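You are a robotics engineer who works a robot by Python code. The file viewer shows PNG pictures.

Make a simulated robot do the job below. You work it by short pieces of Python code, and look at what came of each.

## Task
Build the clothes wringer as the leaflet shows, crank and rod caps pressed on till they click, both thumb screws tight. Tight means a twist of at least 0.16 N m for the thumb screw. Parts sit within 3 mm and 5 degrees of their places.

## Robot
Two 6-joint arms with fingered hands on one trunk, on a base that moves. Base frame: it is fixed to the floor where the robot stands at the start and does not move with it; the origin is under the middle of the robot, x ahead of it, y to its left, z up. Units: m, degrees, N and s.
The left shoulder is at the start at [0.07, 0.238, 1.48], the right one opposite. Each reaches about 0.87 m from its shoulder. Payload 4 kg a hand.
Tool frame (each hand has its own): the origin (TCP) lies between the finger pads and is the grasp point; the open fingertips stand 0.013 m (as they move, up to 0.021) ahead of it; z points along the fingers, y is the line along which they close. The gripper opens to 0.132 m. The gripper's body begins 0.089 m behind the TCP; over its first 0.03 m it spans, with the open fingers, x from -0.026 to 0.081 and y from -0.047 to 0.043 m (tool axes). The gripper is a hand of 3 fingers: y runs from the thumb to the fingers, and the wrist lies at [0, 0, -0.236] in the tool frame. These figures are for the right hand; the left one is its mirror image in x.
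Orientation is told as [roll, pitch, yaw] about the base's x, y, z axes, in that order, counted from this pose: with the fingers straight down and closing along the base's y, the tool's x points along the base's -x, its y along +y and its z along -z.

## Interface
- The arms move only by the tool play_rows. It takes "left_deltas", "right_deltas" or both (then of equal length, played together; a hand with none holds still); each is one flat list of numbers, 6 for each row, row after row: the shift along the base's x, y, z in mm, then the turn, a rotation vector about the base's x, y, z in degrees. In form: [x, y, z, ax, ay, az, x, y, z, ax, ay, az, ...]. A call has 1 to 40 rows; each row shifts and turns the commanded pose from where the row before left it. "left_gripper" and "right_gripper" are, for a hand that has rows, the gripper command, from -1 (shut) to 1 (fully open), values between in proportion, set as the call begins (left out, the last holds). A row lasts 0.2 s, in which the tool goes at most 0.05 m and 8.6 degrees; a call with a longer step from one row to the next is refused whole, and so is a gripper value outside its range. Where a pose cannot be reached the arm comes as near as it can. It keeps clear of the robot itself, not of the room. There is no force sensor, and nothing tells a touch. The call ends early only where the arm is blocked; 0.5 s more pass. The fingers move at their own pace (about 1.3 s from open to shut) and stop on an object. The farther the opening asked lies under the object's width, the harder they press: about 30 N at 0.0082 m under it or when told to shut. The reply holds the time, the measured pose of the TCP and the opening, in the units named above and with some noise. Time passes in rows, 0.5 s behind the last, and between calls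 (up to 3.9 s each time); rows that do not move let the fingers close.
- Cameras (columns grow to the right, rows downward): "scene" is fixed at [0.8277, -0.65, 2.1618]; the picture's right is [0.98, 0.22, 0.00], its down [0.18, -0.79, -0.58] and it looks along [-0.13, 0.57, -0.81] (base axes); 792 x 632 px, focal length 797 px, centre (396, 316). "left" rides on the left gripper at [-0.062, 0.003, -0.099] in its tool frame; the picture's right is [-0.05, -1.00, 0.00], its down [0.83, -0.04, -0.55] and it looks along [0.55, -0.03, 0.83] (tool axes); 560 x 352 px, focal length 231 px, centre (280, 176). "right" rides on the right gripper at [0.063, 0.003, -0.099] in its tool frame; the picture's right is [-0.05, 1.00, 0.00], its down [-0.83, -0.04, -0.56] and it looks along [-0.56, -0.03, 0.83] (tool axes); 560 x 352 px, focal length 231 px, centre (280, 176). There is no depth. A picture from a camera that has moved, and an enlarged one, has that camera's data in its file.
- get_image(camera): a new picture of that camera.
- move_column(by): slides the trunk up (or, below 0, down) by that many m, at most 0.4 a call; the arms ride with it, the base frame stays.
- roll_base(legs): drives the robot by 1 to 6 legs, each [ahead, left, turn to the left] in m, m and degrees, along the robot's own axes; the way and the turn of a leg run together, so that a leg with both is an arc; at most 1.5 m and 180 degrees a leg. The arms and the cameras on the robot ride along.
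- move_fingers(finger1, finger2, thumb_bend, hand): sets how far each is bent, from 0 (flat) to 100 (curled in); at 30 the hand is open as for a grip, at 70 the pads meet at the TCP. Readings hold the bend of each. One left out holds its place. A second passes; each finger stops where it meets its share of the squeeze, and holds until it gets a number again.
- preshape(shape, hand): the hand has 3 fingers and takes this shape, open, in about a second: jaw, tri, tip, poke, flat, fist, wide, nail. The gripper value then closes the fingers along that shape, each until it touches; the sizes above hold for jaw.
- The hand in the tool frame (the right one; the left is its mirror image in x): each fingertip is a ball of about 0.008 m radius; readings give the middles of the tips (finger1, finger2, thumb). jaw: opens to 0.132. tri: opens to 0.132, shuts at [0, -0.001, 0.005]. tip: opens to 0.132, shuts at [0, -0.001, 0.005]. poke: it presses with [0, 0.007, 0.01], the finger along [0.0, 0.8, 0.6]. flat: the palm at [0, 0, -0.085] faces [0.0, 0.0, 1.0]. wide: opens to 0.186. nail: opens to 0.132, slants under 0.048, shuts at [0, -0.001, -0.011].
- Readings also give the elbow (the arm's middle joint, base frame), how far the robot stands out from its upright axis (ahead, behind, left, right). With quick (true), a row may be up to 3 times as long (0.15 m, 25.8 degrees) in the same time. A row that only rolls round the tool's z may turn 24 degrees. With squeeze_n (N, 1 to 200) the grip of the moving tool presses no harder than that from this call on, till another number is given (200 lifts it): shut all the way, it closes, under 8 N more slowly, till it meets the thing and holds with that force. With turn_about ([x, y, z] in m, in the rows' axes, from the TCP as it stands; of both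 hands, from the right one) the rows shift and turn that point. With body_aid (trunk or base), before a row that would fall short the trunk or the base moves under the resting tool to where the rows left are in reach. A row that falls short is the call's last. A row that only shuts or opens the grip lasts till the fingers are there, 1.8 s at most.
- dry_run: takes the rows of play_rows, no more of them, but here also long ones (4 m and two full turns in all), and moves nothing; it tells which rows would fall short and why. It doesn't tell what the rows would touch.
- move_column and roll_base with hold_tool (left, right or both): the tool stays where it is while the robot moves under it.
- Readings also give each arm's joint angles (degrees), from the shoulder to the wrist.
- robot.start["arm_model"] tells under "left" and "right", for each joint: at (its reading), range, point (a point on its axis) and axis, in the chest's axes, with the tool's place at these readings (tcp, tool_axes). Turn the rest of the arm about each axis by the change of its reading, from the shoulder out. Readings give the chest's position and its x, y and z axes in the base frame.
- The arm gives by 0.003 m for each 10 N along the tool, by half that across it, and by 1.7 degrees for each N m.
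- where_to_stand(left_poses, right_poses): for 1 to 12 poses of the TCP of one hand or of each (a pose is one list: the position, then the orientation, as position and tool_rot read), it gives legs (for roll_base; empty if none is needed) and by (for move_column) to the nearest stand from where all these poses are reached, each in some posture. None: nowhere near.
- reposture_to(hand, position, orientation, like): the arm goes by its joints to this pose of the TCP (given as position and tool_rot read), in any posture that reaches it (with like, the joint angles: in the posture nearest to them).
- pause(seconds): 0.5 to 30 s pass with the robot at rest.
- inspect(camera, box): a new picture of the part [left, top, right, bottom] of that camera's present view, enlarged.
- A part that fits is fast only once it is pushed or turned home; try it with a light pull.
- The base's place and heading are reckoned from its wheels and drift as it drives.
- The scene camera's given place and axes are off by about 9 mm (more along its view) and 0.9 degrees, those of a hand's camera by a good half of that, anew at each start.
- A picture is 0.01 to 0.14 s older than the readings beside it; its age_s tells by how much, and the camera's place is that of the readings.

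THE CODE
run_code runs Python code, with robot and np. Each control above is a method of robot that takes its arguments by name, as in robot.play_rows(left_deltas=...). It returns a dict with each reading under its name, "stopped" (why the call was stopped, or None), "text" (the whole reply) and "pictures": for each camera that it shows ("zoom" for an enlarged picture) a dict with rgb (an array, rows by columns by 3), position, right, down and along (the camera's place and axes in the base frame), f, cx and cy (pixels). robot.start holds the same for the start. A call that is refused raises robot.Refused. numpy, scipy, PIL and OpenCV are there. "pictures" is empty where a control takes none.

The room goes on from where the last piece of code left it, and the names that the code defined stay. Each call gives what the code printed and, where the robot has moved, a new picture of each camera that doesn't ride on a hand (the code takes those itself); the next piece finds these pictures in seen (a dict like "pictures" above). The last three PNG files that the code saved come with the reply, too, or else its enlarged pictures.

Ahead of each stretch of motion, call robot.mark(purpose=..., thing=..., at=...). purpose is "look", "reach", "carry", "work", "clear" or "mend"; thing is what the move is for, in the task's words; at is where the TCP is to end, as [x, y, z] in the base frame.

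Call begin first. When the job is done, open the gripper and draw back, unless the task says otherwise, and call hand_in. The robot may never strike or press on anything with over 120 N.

Request:
begin()

```text
The code runs in /workdir/runs/start0.
time: 0.0
left_position: [0.4874, 0.1757, 1.0009]
left_tool_rot: [0.1, 0.1, 0.1]
left_grip_width: 0.132
left_shape: jaw
left_bend: [30.0, 30.0, 30.0]
left_fingertips: [[-0.0125, 0.0737, 0.0046], [0.0116, 0.0731, 0.0048], [0.0002, -0.0747, 0.0036]]
left_joint angles: [13.5, -10.6, 0.0, 92.5, -10.7, -105.8, 89.5]
left_elbow: [0.1743, 0.1768, 1.1813]
right_position: [0.532, -0.1959, 1.0305]
right_tool_rot: [0.2, 0.0, 0.1]
right_grip_width: 0.132
right_shape: jaw
right_bend: [30.0, 30.0, 30.0]
right_fingertips: [[0.0125, 0.074, 0.0047], [-0.0121, 0.0743, 0.0054], [0.0004, -0.0751, 0.0047]]
right_joint angles: [22.6, -6.4, 0.0, 85.8, -6.2, -108.3, -89.6]
right_elbow: [0.2226, -0.2022, 1.1989]
trunk travel left (down, up): [-0.925, 0.015]
robot x, y, heading: [0.0032, 0.0066, 0.1]
stands out: [0.574, 0.235, 0.302, 0.298]
chest position: [0.0035, -0.0006, 1.4793]
chest axes: [[1.0, 0.0, -0.0025], [0.0, 1.0, 0.0001], [0.0025, -0.0001, 1.0]]
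at 0 s; pictures: scene
```

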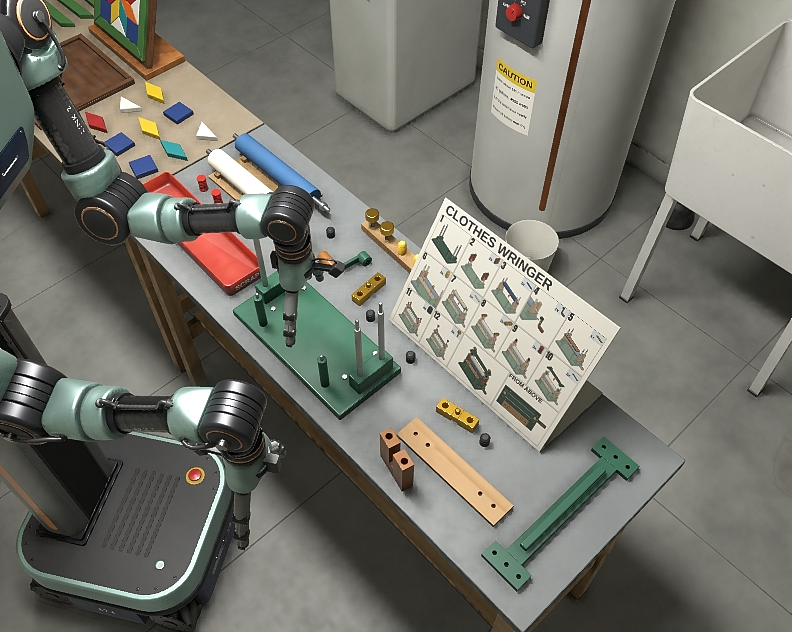

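```python
print(robot.start.keys())
print(robot.start['pictures']['scene'].keys())
from PIL import Image
def save(p,name):
    Image.fromarray(np.asarray(p['rgb']).astype('uint8')).save(name)
r=robot.inspect(camera='scene',box=[385,190,630,460]); save(r['pictures']['zoom'],'a.png'); print(r['pictures']['zoom']['rgb'].shape)
r=robot.get_image(camera='left'); save(r['pictures']['left'],'l.png')
r=robot.get_image(camera='right'); save(r['pictures']['right'],'r.png')
print(robot.start['arm_model'])
print(r['text'])
```

```text
dict_keys(['stopped', 'text', 'time', 'left_position', 'left_tool_rot', 'left_grip_width', 'left_shape', 'left_bend', 'left_fingertips', 'left_joint angles', 'left_elbow', 'right_position', 'right_tool_rot', 'right_grip_width', 'right_shape', 'right_bend', 'right_fingertips', 'right_joint angles', 'right_elbow', 'trunk travel left (down, up)', 'robot x, y, heading', 'stands out', 'chest position', 'chest axes', 'pictures', 'arm_model'])
dict_keys(['position', 'right', 'down', 'along', 'f', 'cx', 'cy', 'age_s', 'rgb'])
(632, 792, 3)
{'left': {'at': [13.49, -10.62, 0.0, 92.48, -10.74, -105.83, 89.53], 'range': [[-66.0, 170.0], [-23.0, 147.0], [0.0, 0.0], [2.0, 144.0], [-164.0, 164.0], [-115.0, 115.0], [-172.0, 172.0]], 'point': [[0.0662, 0.168, 0.0006], [0.0662, 0.2378, 0.0006], [0.0885, 0.22, -0.0913], [0.1696, 0.1787, -0.2985], [0.2748, 0.174, -0.2988], [0.4809, 0.1757, -0.2395], [0.4811, 0.1757, -0.2945]], 'axis': [[0.0, -1.0, 0.0001], [0.9718, 0.0, 0.2357], [0.0, 0.0, 0.0], [-0.0434, -0.9829, 0.1791], [-0.9609, -0.008, -0.2768], [0.0083, -1.0, 0.0], [-0.0041, 0.0, 1.0]], 'slides': [False, False, False, False, False, False, False], 'tcp': [0.4818, 0.1757, -0.4758], 'tool_axes': [[-1.0, 0.0, -0.0041], [0.0, 1.0, 0.0], [0.0041, 0.0, -1.0]]}, 'right': {'at':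 [22.58, -6.36, 0.0, 85.75, -6.21, -108.27, -89.57], 'range': [[-66.0, 170.0], [-23.0, 147.0], [0.0, 0.0], [2.0, 144.0], [-164.0, 164.0], [-115.0, 115.0], [-172.0, 172.0]], 'point': [[0.0662, -0.1678, 0.0006], [0.0662, -0.2376, 0.0006], [0.1031, -0.2269, -0.0875], [0.2169, -0.2021, -0.2817], [0.322, -0.1979, -0.2778], [0.5254, -0.1962, -0.2098], [0.5257, -0.1962, -0.2648]], 'axis': [[0.0, -1.0, 0.0001], [-0.9224, 0.0, -0.3863], [0.0, 0.0, 0.0], [0.0428, -0.9938, -0.1022], [0.9483, 0.0082, 0.3173], [0.0086, -1.0, 0.0003], [0.004, -0.0003, -1.0]], 'slides': [False, False, False, False, False, False, False], 'tcp': [0.5264, -0.1962, -0.4461], 'tool_axes': [[-1.0, -0.0011, -0.004], [-0.0011, 1.0, -0.0003], [0.004, -0.0003, -1.0]]}}
taken
at 0 s; pictures: a.png, l.png, r.png
```

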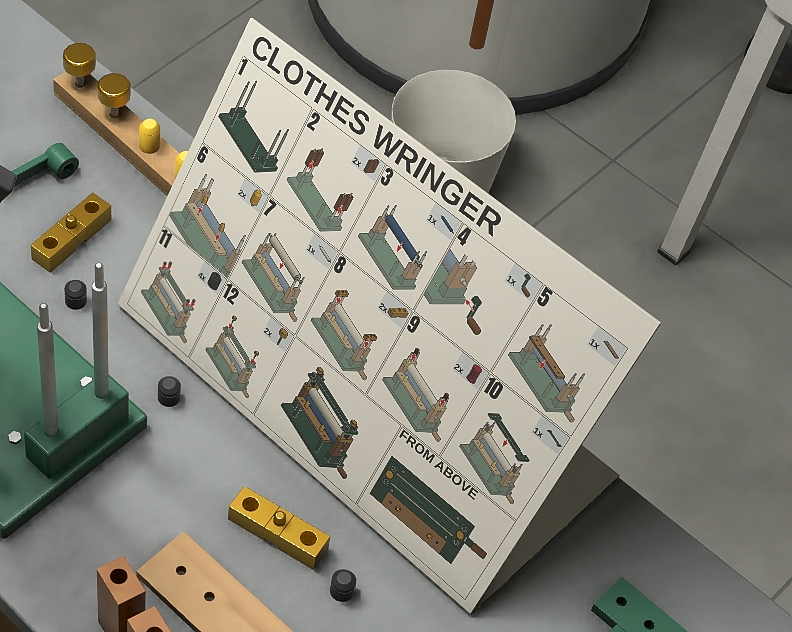

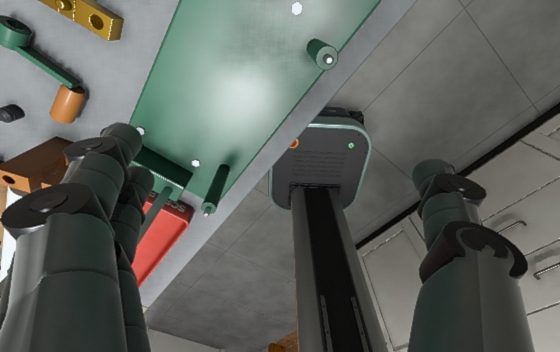

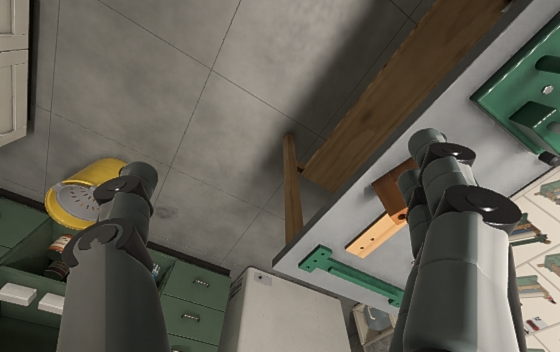

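```python
import cv2
def zoom(cam,box):
    r=robot.inspect(camera=cam,box=box); return r['pictures']['zoom']
S=robot.start['pictures']['scene']
print({k:v for k,v in S.items() if k!='rgb'})
# mosaic at 6x
def mosaic(cam,x0,y0,nx,ny,w=132,h=105.3333):
    tiles=[]
    for j in range(ny):
        for i in range(nx):
            z=zoom(cam,[x0+i*w,y0+j*h,x0+(i+1)*w,y0+(j+1)*h])
            tiles.append(z)
    return tiles
t=mosaic('scene',380,190,2,3,132,100)
for z in t: print(z['rgb'].shape,z['f'],z['cx'],z['cy'])
```

```text
{'position': array([ 0.8277, -0.65  ,  2.1618]), 'right': array([0.9752, 0.2214, 0.    ]), 'down': array([ 0.1801, -0.7935, -0.5813]), 'along': array([-0.1287,  0.5668, -0.8137]), 'f': 796.7, 'cx': 396.0, 'cy': 316.0, 'age_s': 0.117}
(632, 792, 3) 4780.5 96.0 772.0
(632, 792, 3) 4780.5 -696.0 772.0
(632, 792, 3) 4780.5 96.0 172.0
(632, 792, 3) 4780.5 -696.0 172.0
(632, 792, 3) 4780.5 96.0 -428.0
(632, 792, 3) 4780.5 -696.0 -428.0
at 0 s; pictures: 008_zoom.png, 009_zoom.png, 010_zoom.png
```

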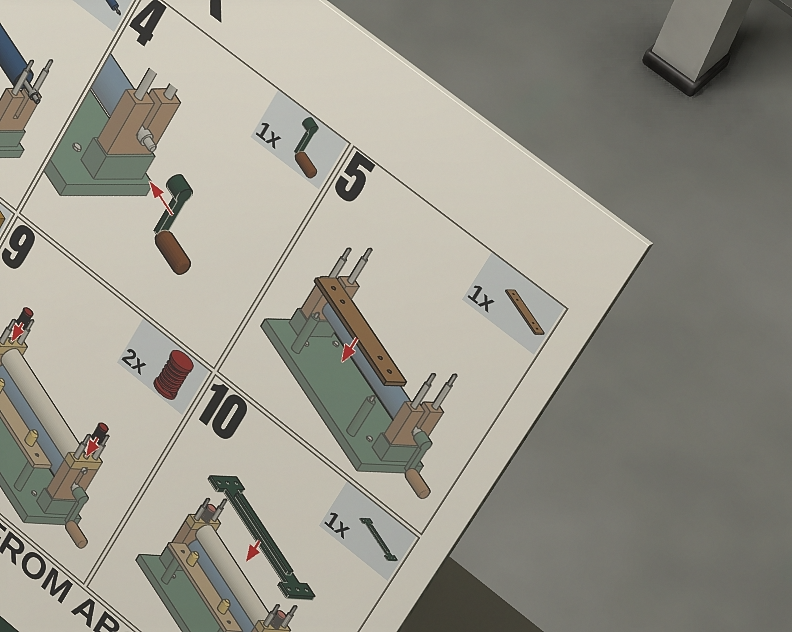

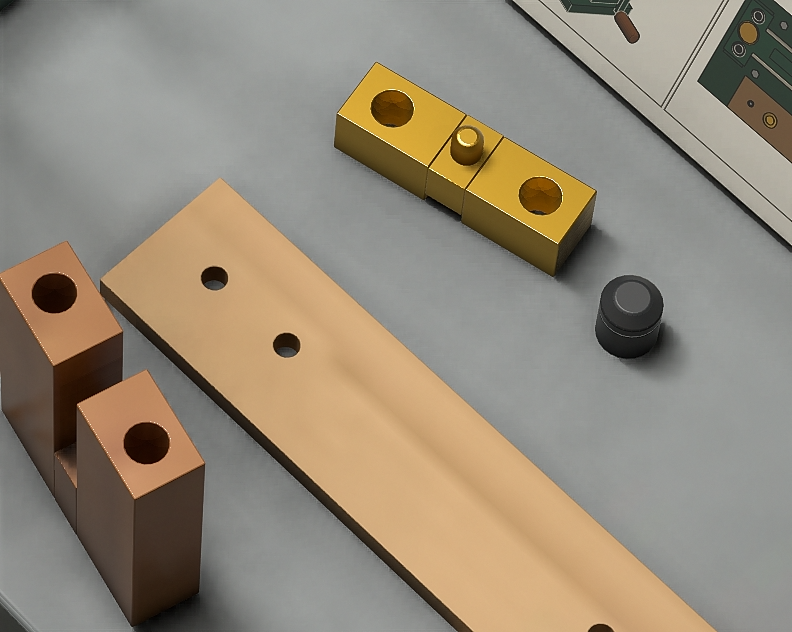

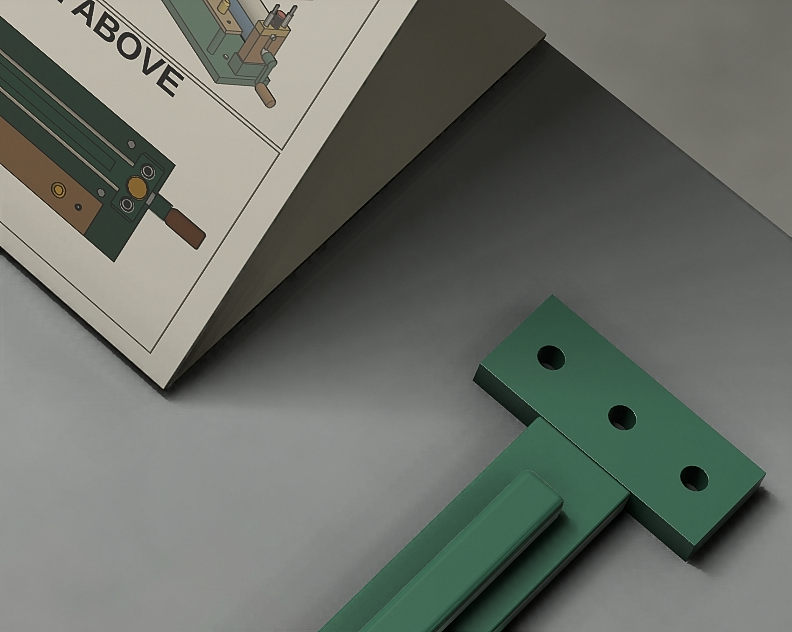

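```python
def mosaic(cam='scene',K=6,box=None):
    base=robot.get_image(camera=cam)['pictures'][cam]
    H,W=base['rgb'].shape[:2]
    out=np.zeros((H*K,W*K,3),np.uint8)
    if box is None: box=[0,0,W,H]
    w=W/K;h=H/K
    xs=np.arange(box[0],box[2],w-2); ys=np.arange(box[1],box[3],h-2)
    for y in ys:
        for x in xs:
            x=min(x,W-w);y=min(y,H-h)
            z=zoom(cam,[float(x),float(y),float(x+w),float(y+h)])
            s=base['f']*K/z['f']
            M=np.array([[s,0,base['cx']*K-s*z['cx']+0.5*s-0.5],[0,s,base['cy']*K-s*z['cy']+0.5*s-0.5]])
            im=cv2.warpAffine(np.asarray(z['rgb']).astype(np.uint8),M,(W*K,H*K),flags=cv2.INTER_LINEAR)
            m=cv2.warpAffine(np.full(z['rgb'].shape[:2],255,np.uint8),M,(W*K,H*K),flags=cv2.INTER_LINEAR)==255
            out[m]=im[m]
    d=dict(base); d['rgb']=out; d['f']=base['f']*K; d['cx']=base['cx']*K; d['cy']=base['cy']*K
    return d
M0=mosaic('scene',6,[100,100,700,632])
save(M0,'M0.png')
src=np.float32([[446,198],[621,326],[541,452],[391,322]])*6
Hh=cv2.getPerspectiveTransform(src,np.float32([[0,0],[2400,0],[2400,1600],[0,1600]]))
L=cv2.warpPerspective(M0['rgb'],Hh,(2400,1600),flags=cv2.INTER_CUBIC)
Image.fromarray(L[150:1150,:1450]).save('a.png');Image.fromarray(L[150:1150,950:]).save('b.png');Image.fromarray(L[1000:,:]).save('c.png')
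```

```text
at 0 s; pictures: a.png, b.png
```

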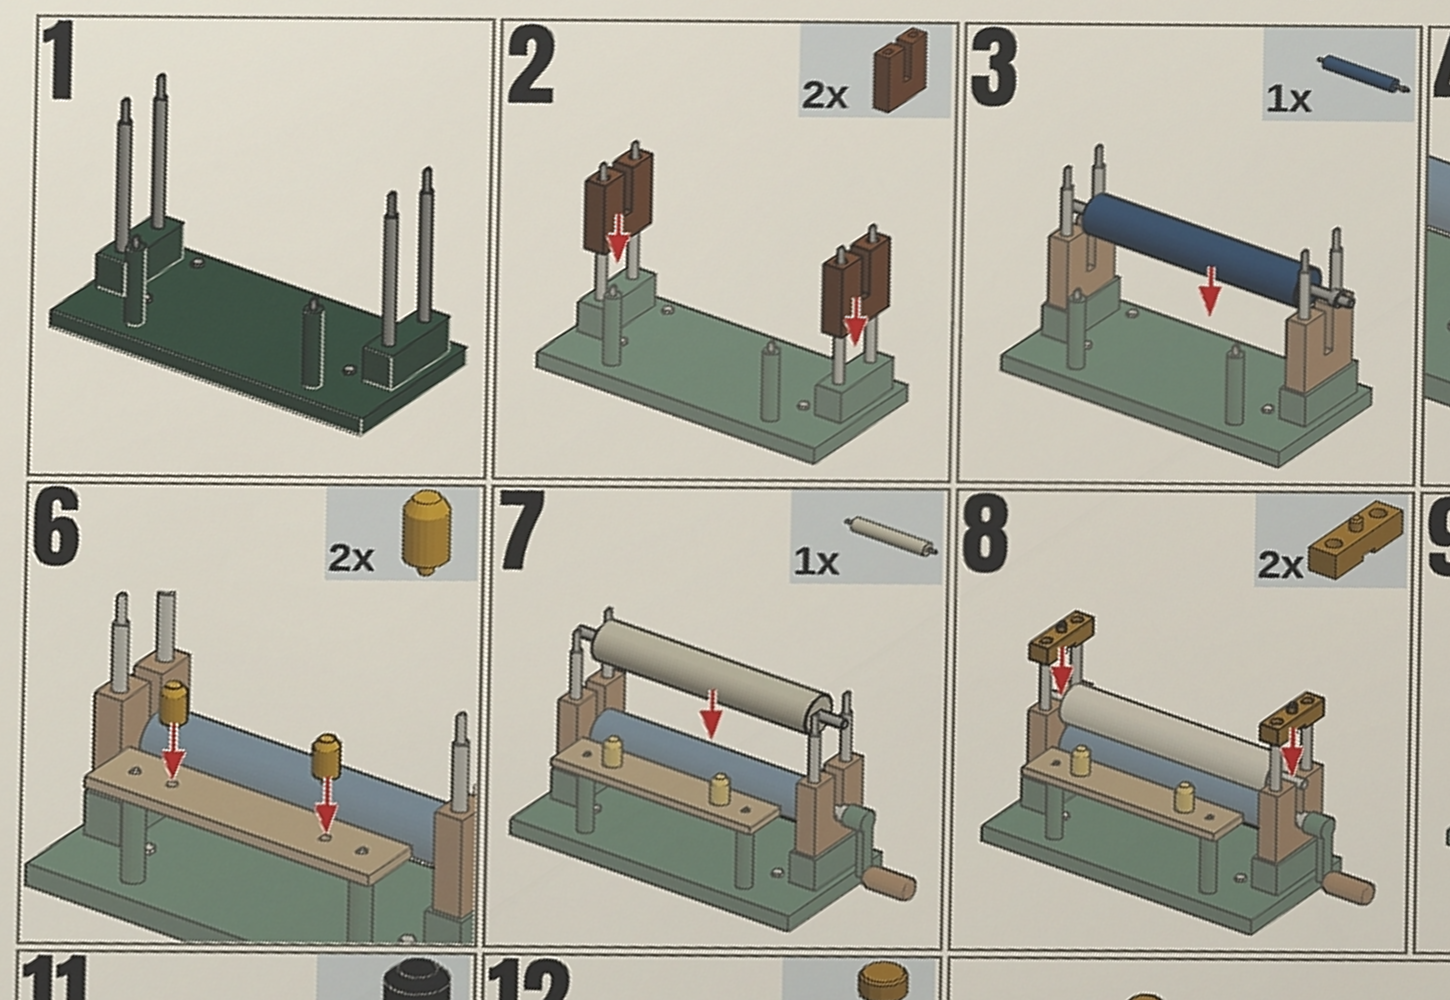

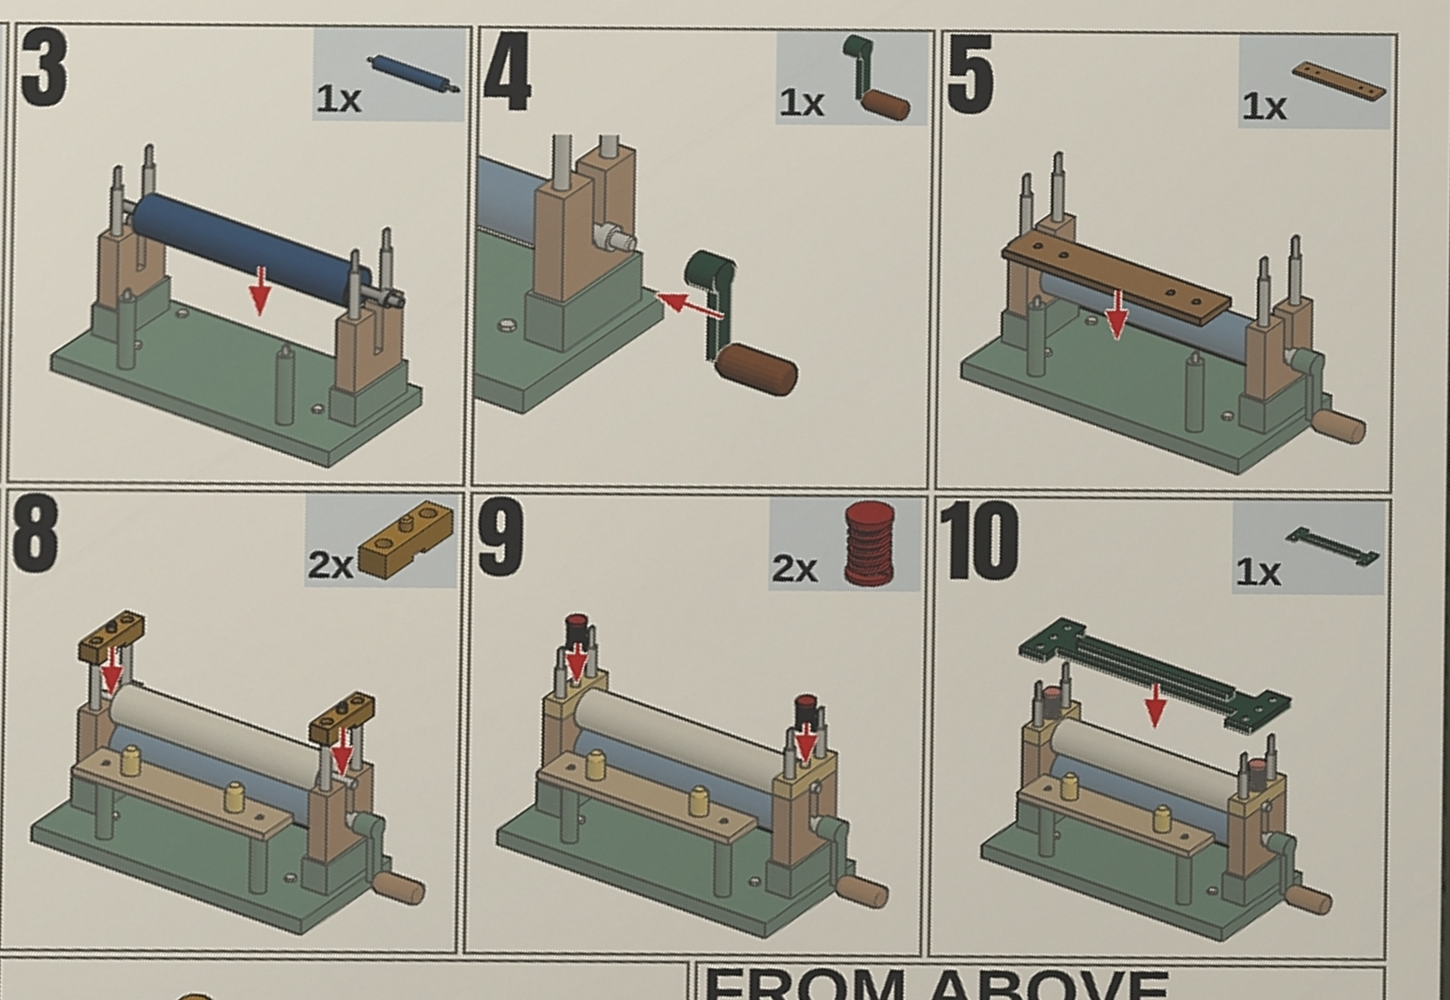

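View /workdir/runs/start0/c.png

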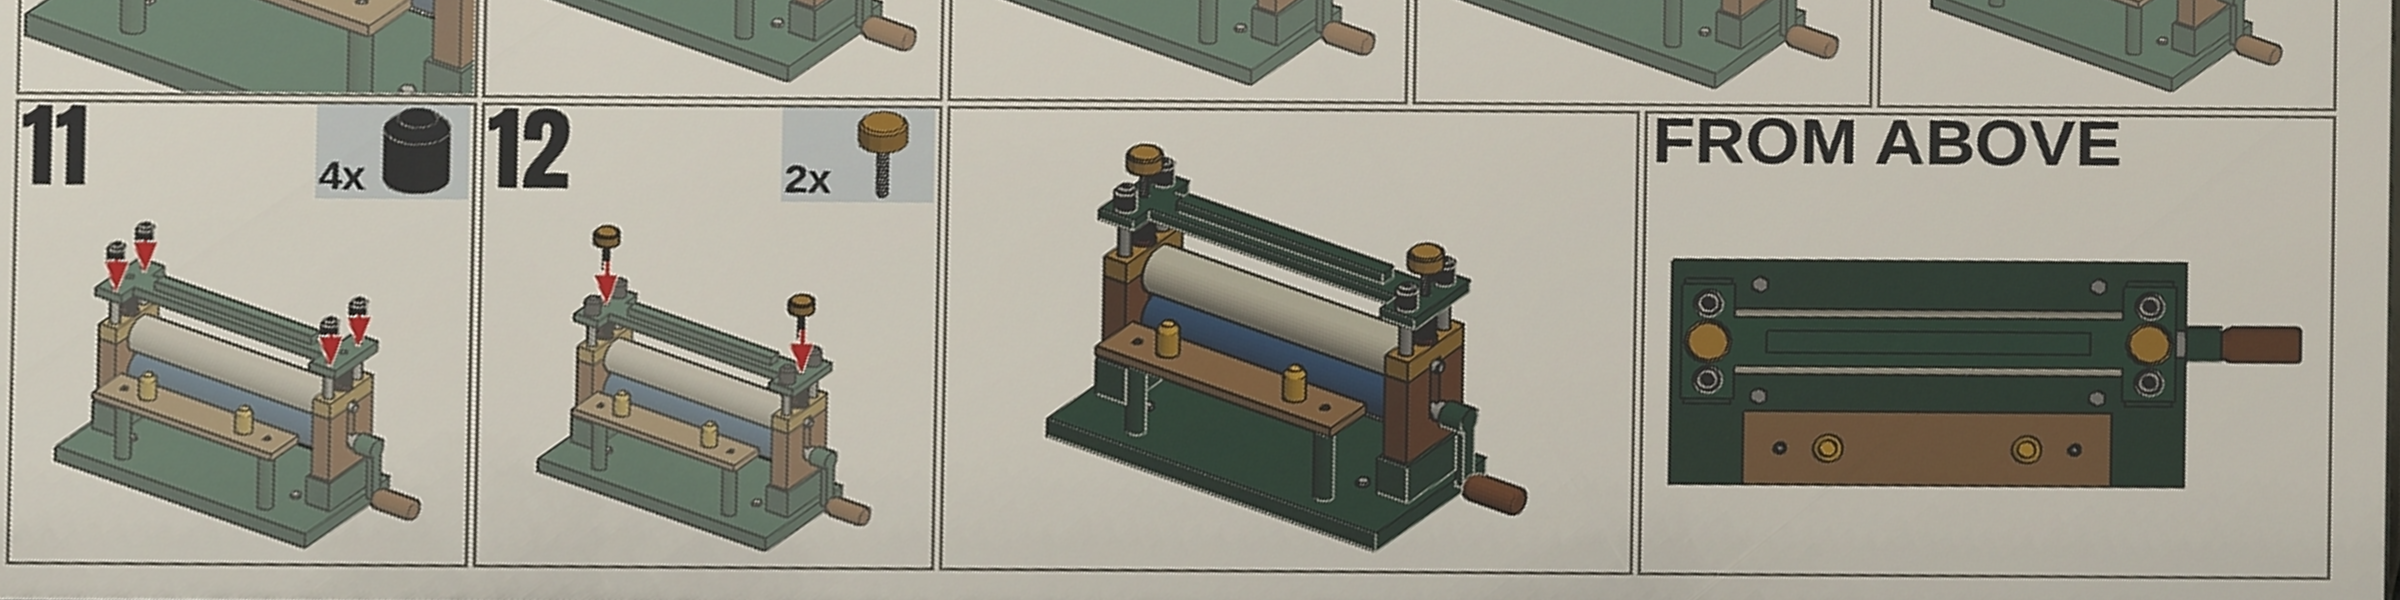

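```python
def crop(P,box,name,K=6,s=1):
    im=P['rgb'][int(box[1]*K):int(box[3]*K),int(box[0]*K):int(box[2]*K)]
    if s!=1: im=cv2.resize(im,None,fx=s,fy=s,interpolation=cv2.INTER_CUBIC)
    Image.fromarray(im).save(name)
crop(M0,[130,120,350,300],'a.png')
crop(M0,[220,190,440,425],'b.png')
```

```text
at 0 s; pictures: a.png, b.png
```

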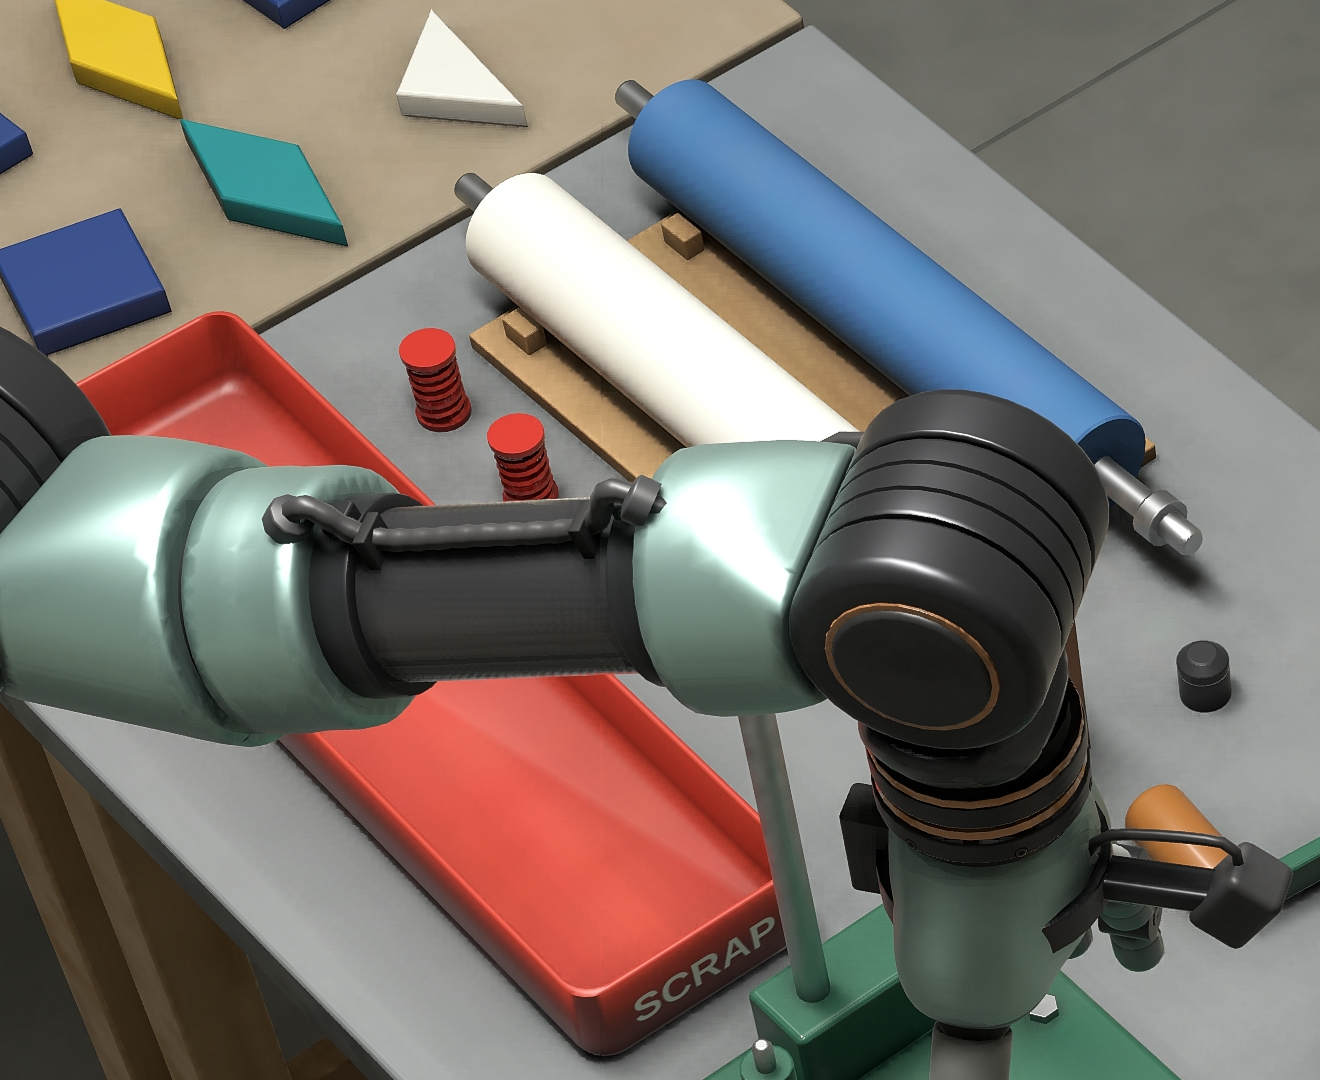

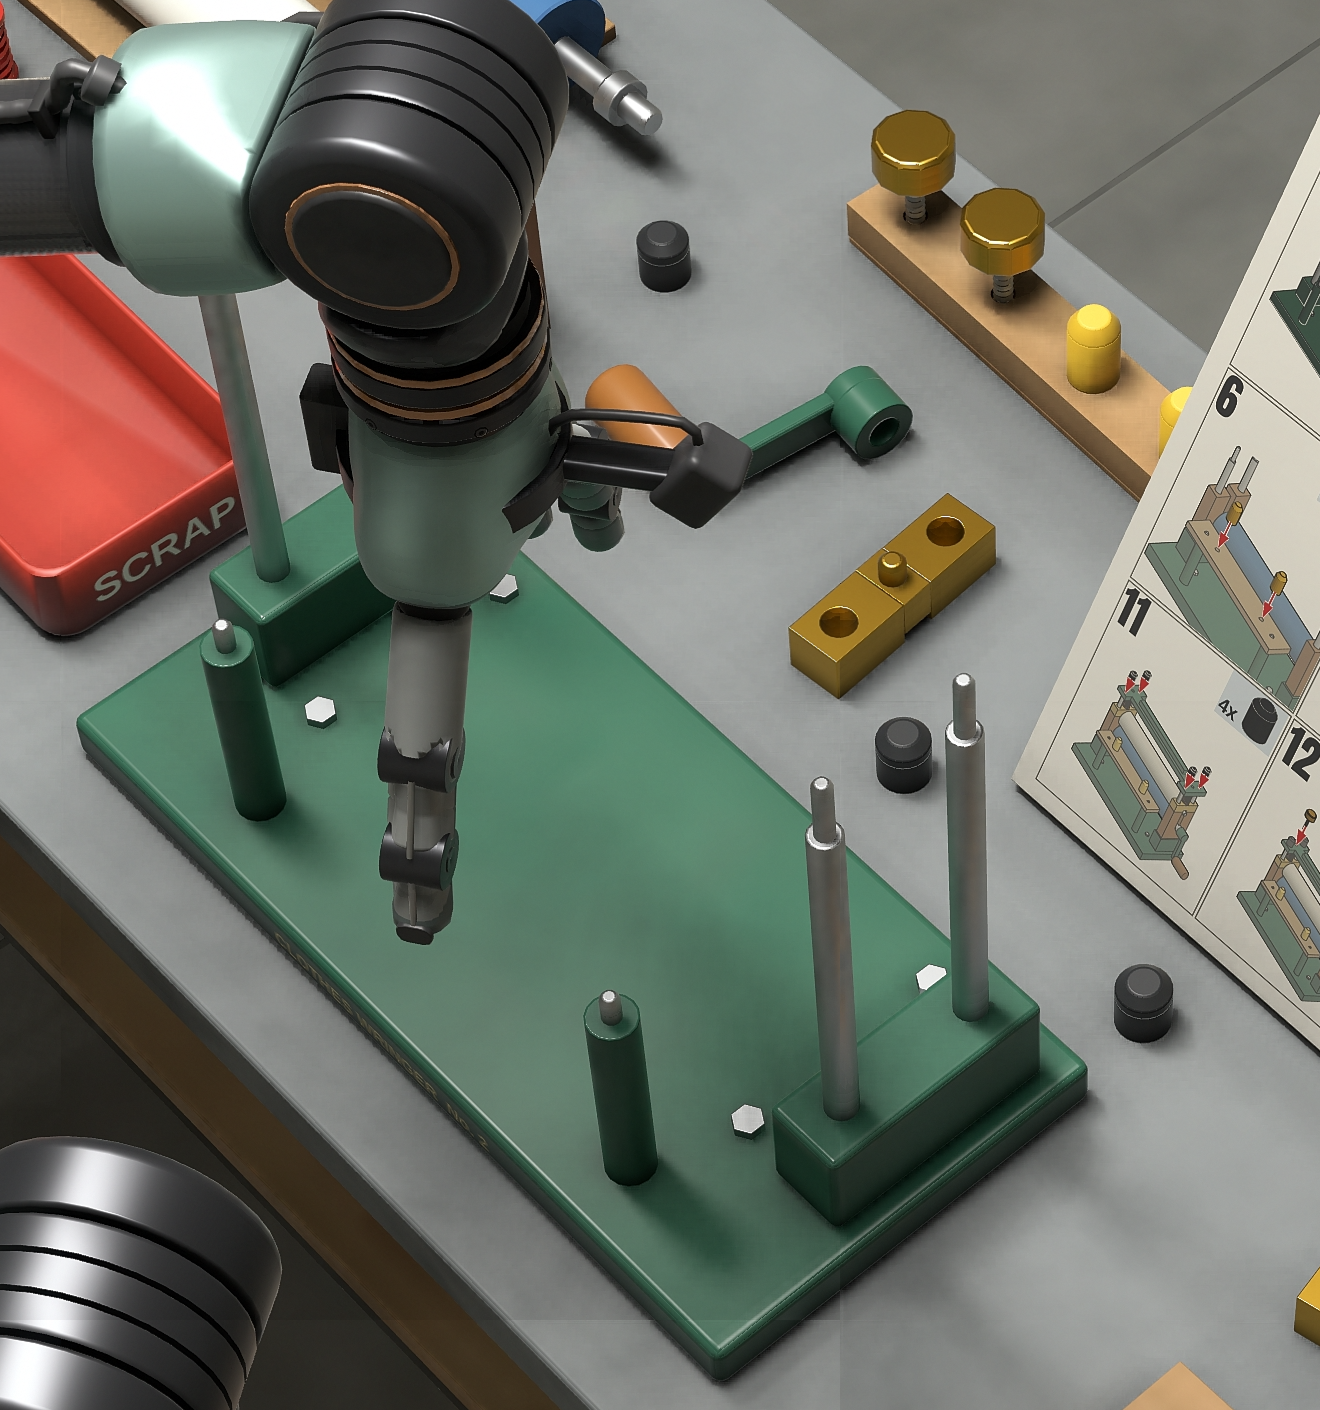

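```python
crop(M0,[365,385,660,605],'a.png',s=0.85)
ML0=mosaic('left',4); MR0=mosaic('right',4)
save(ML0,'ml0.png'); save(MR0,'mr0.png')
for P in (ML0,MR0): print({k:v for k,v in P.items() if k!='rgb'})
```

```text
{'position': array([0.5491, 0.1776, 1.0996]), 'right': array([ 0.0522, -0.9986, -0.0019]), 'down': array([-0.83  , -0.0445,  0.5558]), 'along': array([-0.5552, -0.0274, -0.8313]), 'f': 925.6, 'cx': 1120.0, 'cy': 704.0, 'age_s': 0.037}
{'position': array([ 0.4698, -0.193 ,  1.1286]), 'right': array([ 5.100e-02,  9.987e-01, -6.000e-04]), 'down': array([ 0.8315, -0.0421,  0.5538]), 'along': array([ 0.5531, -0.0287, -0.8326]), 'f': 925.6, 'cx': 1120.0, 'cy': 704.0, 'age_s': 0.031}
at 0 s; pictures: a.png
```

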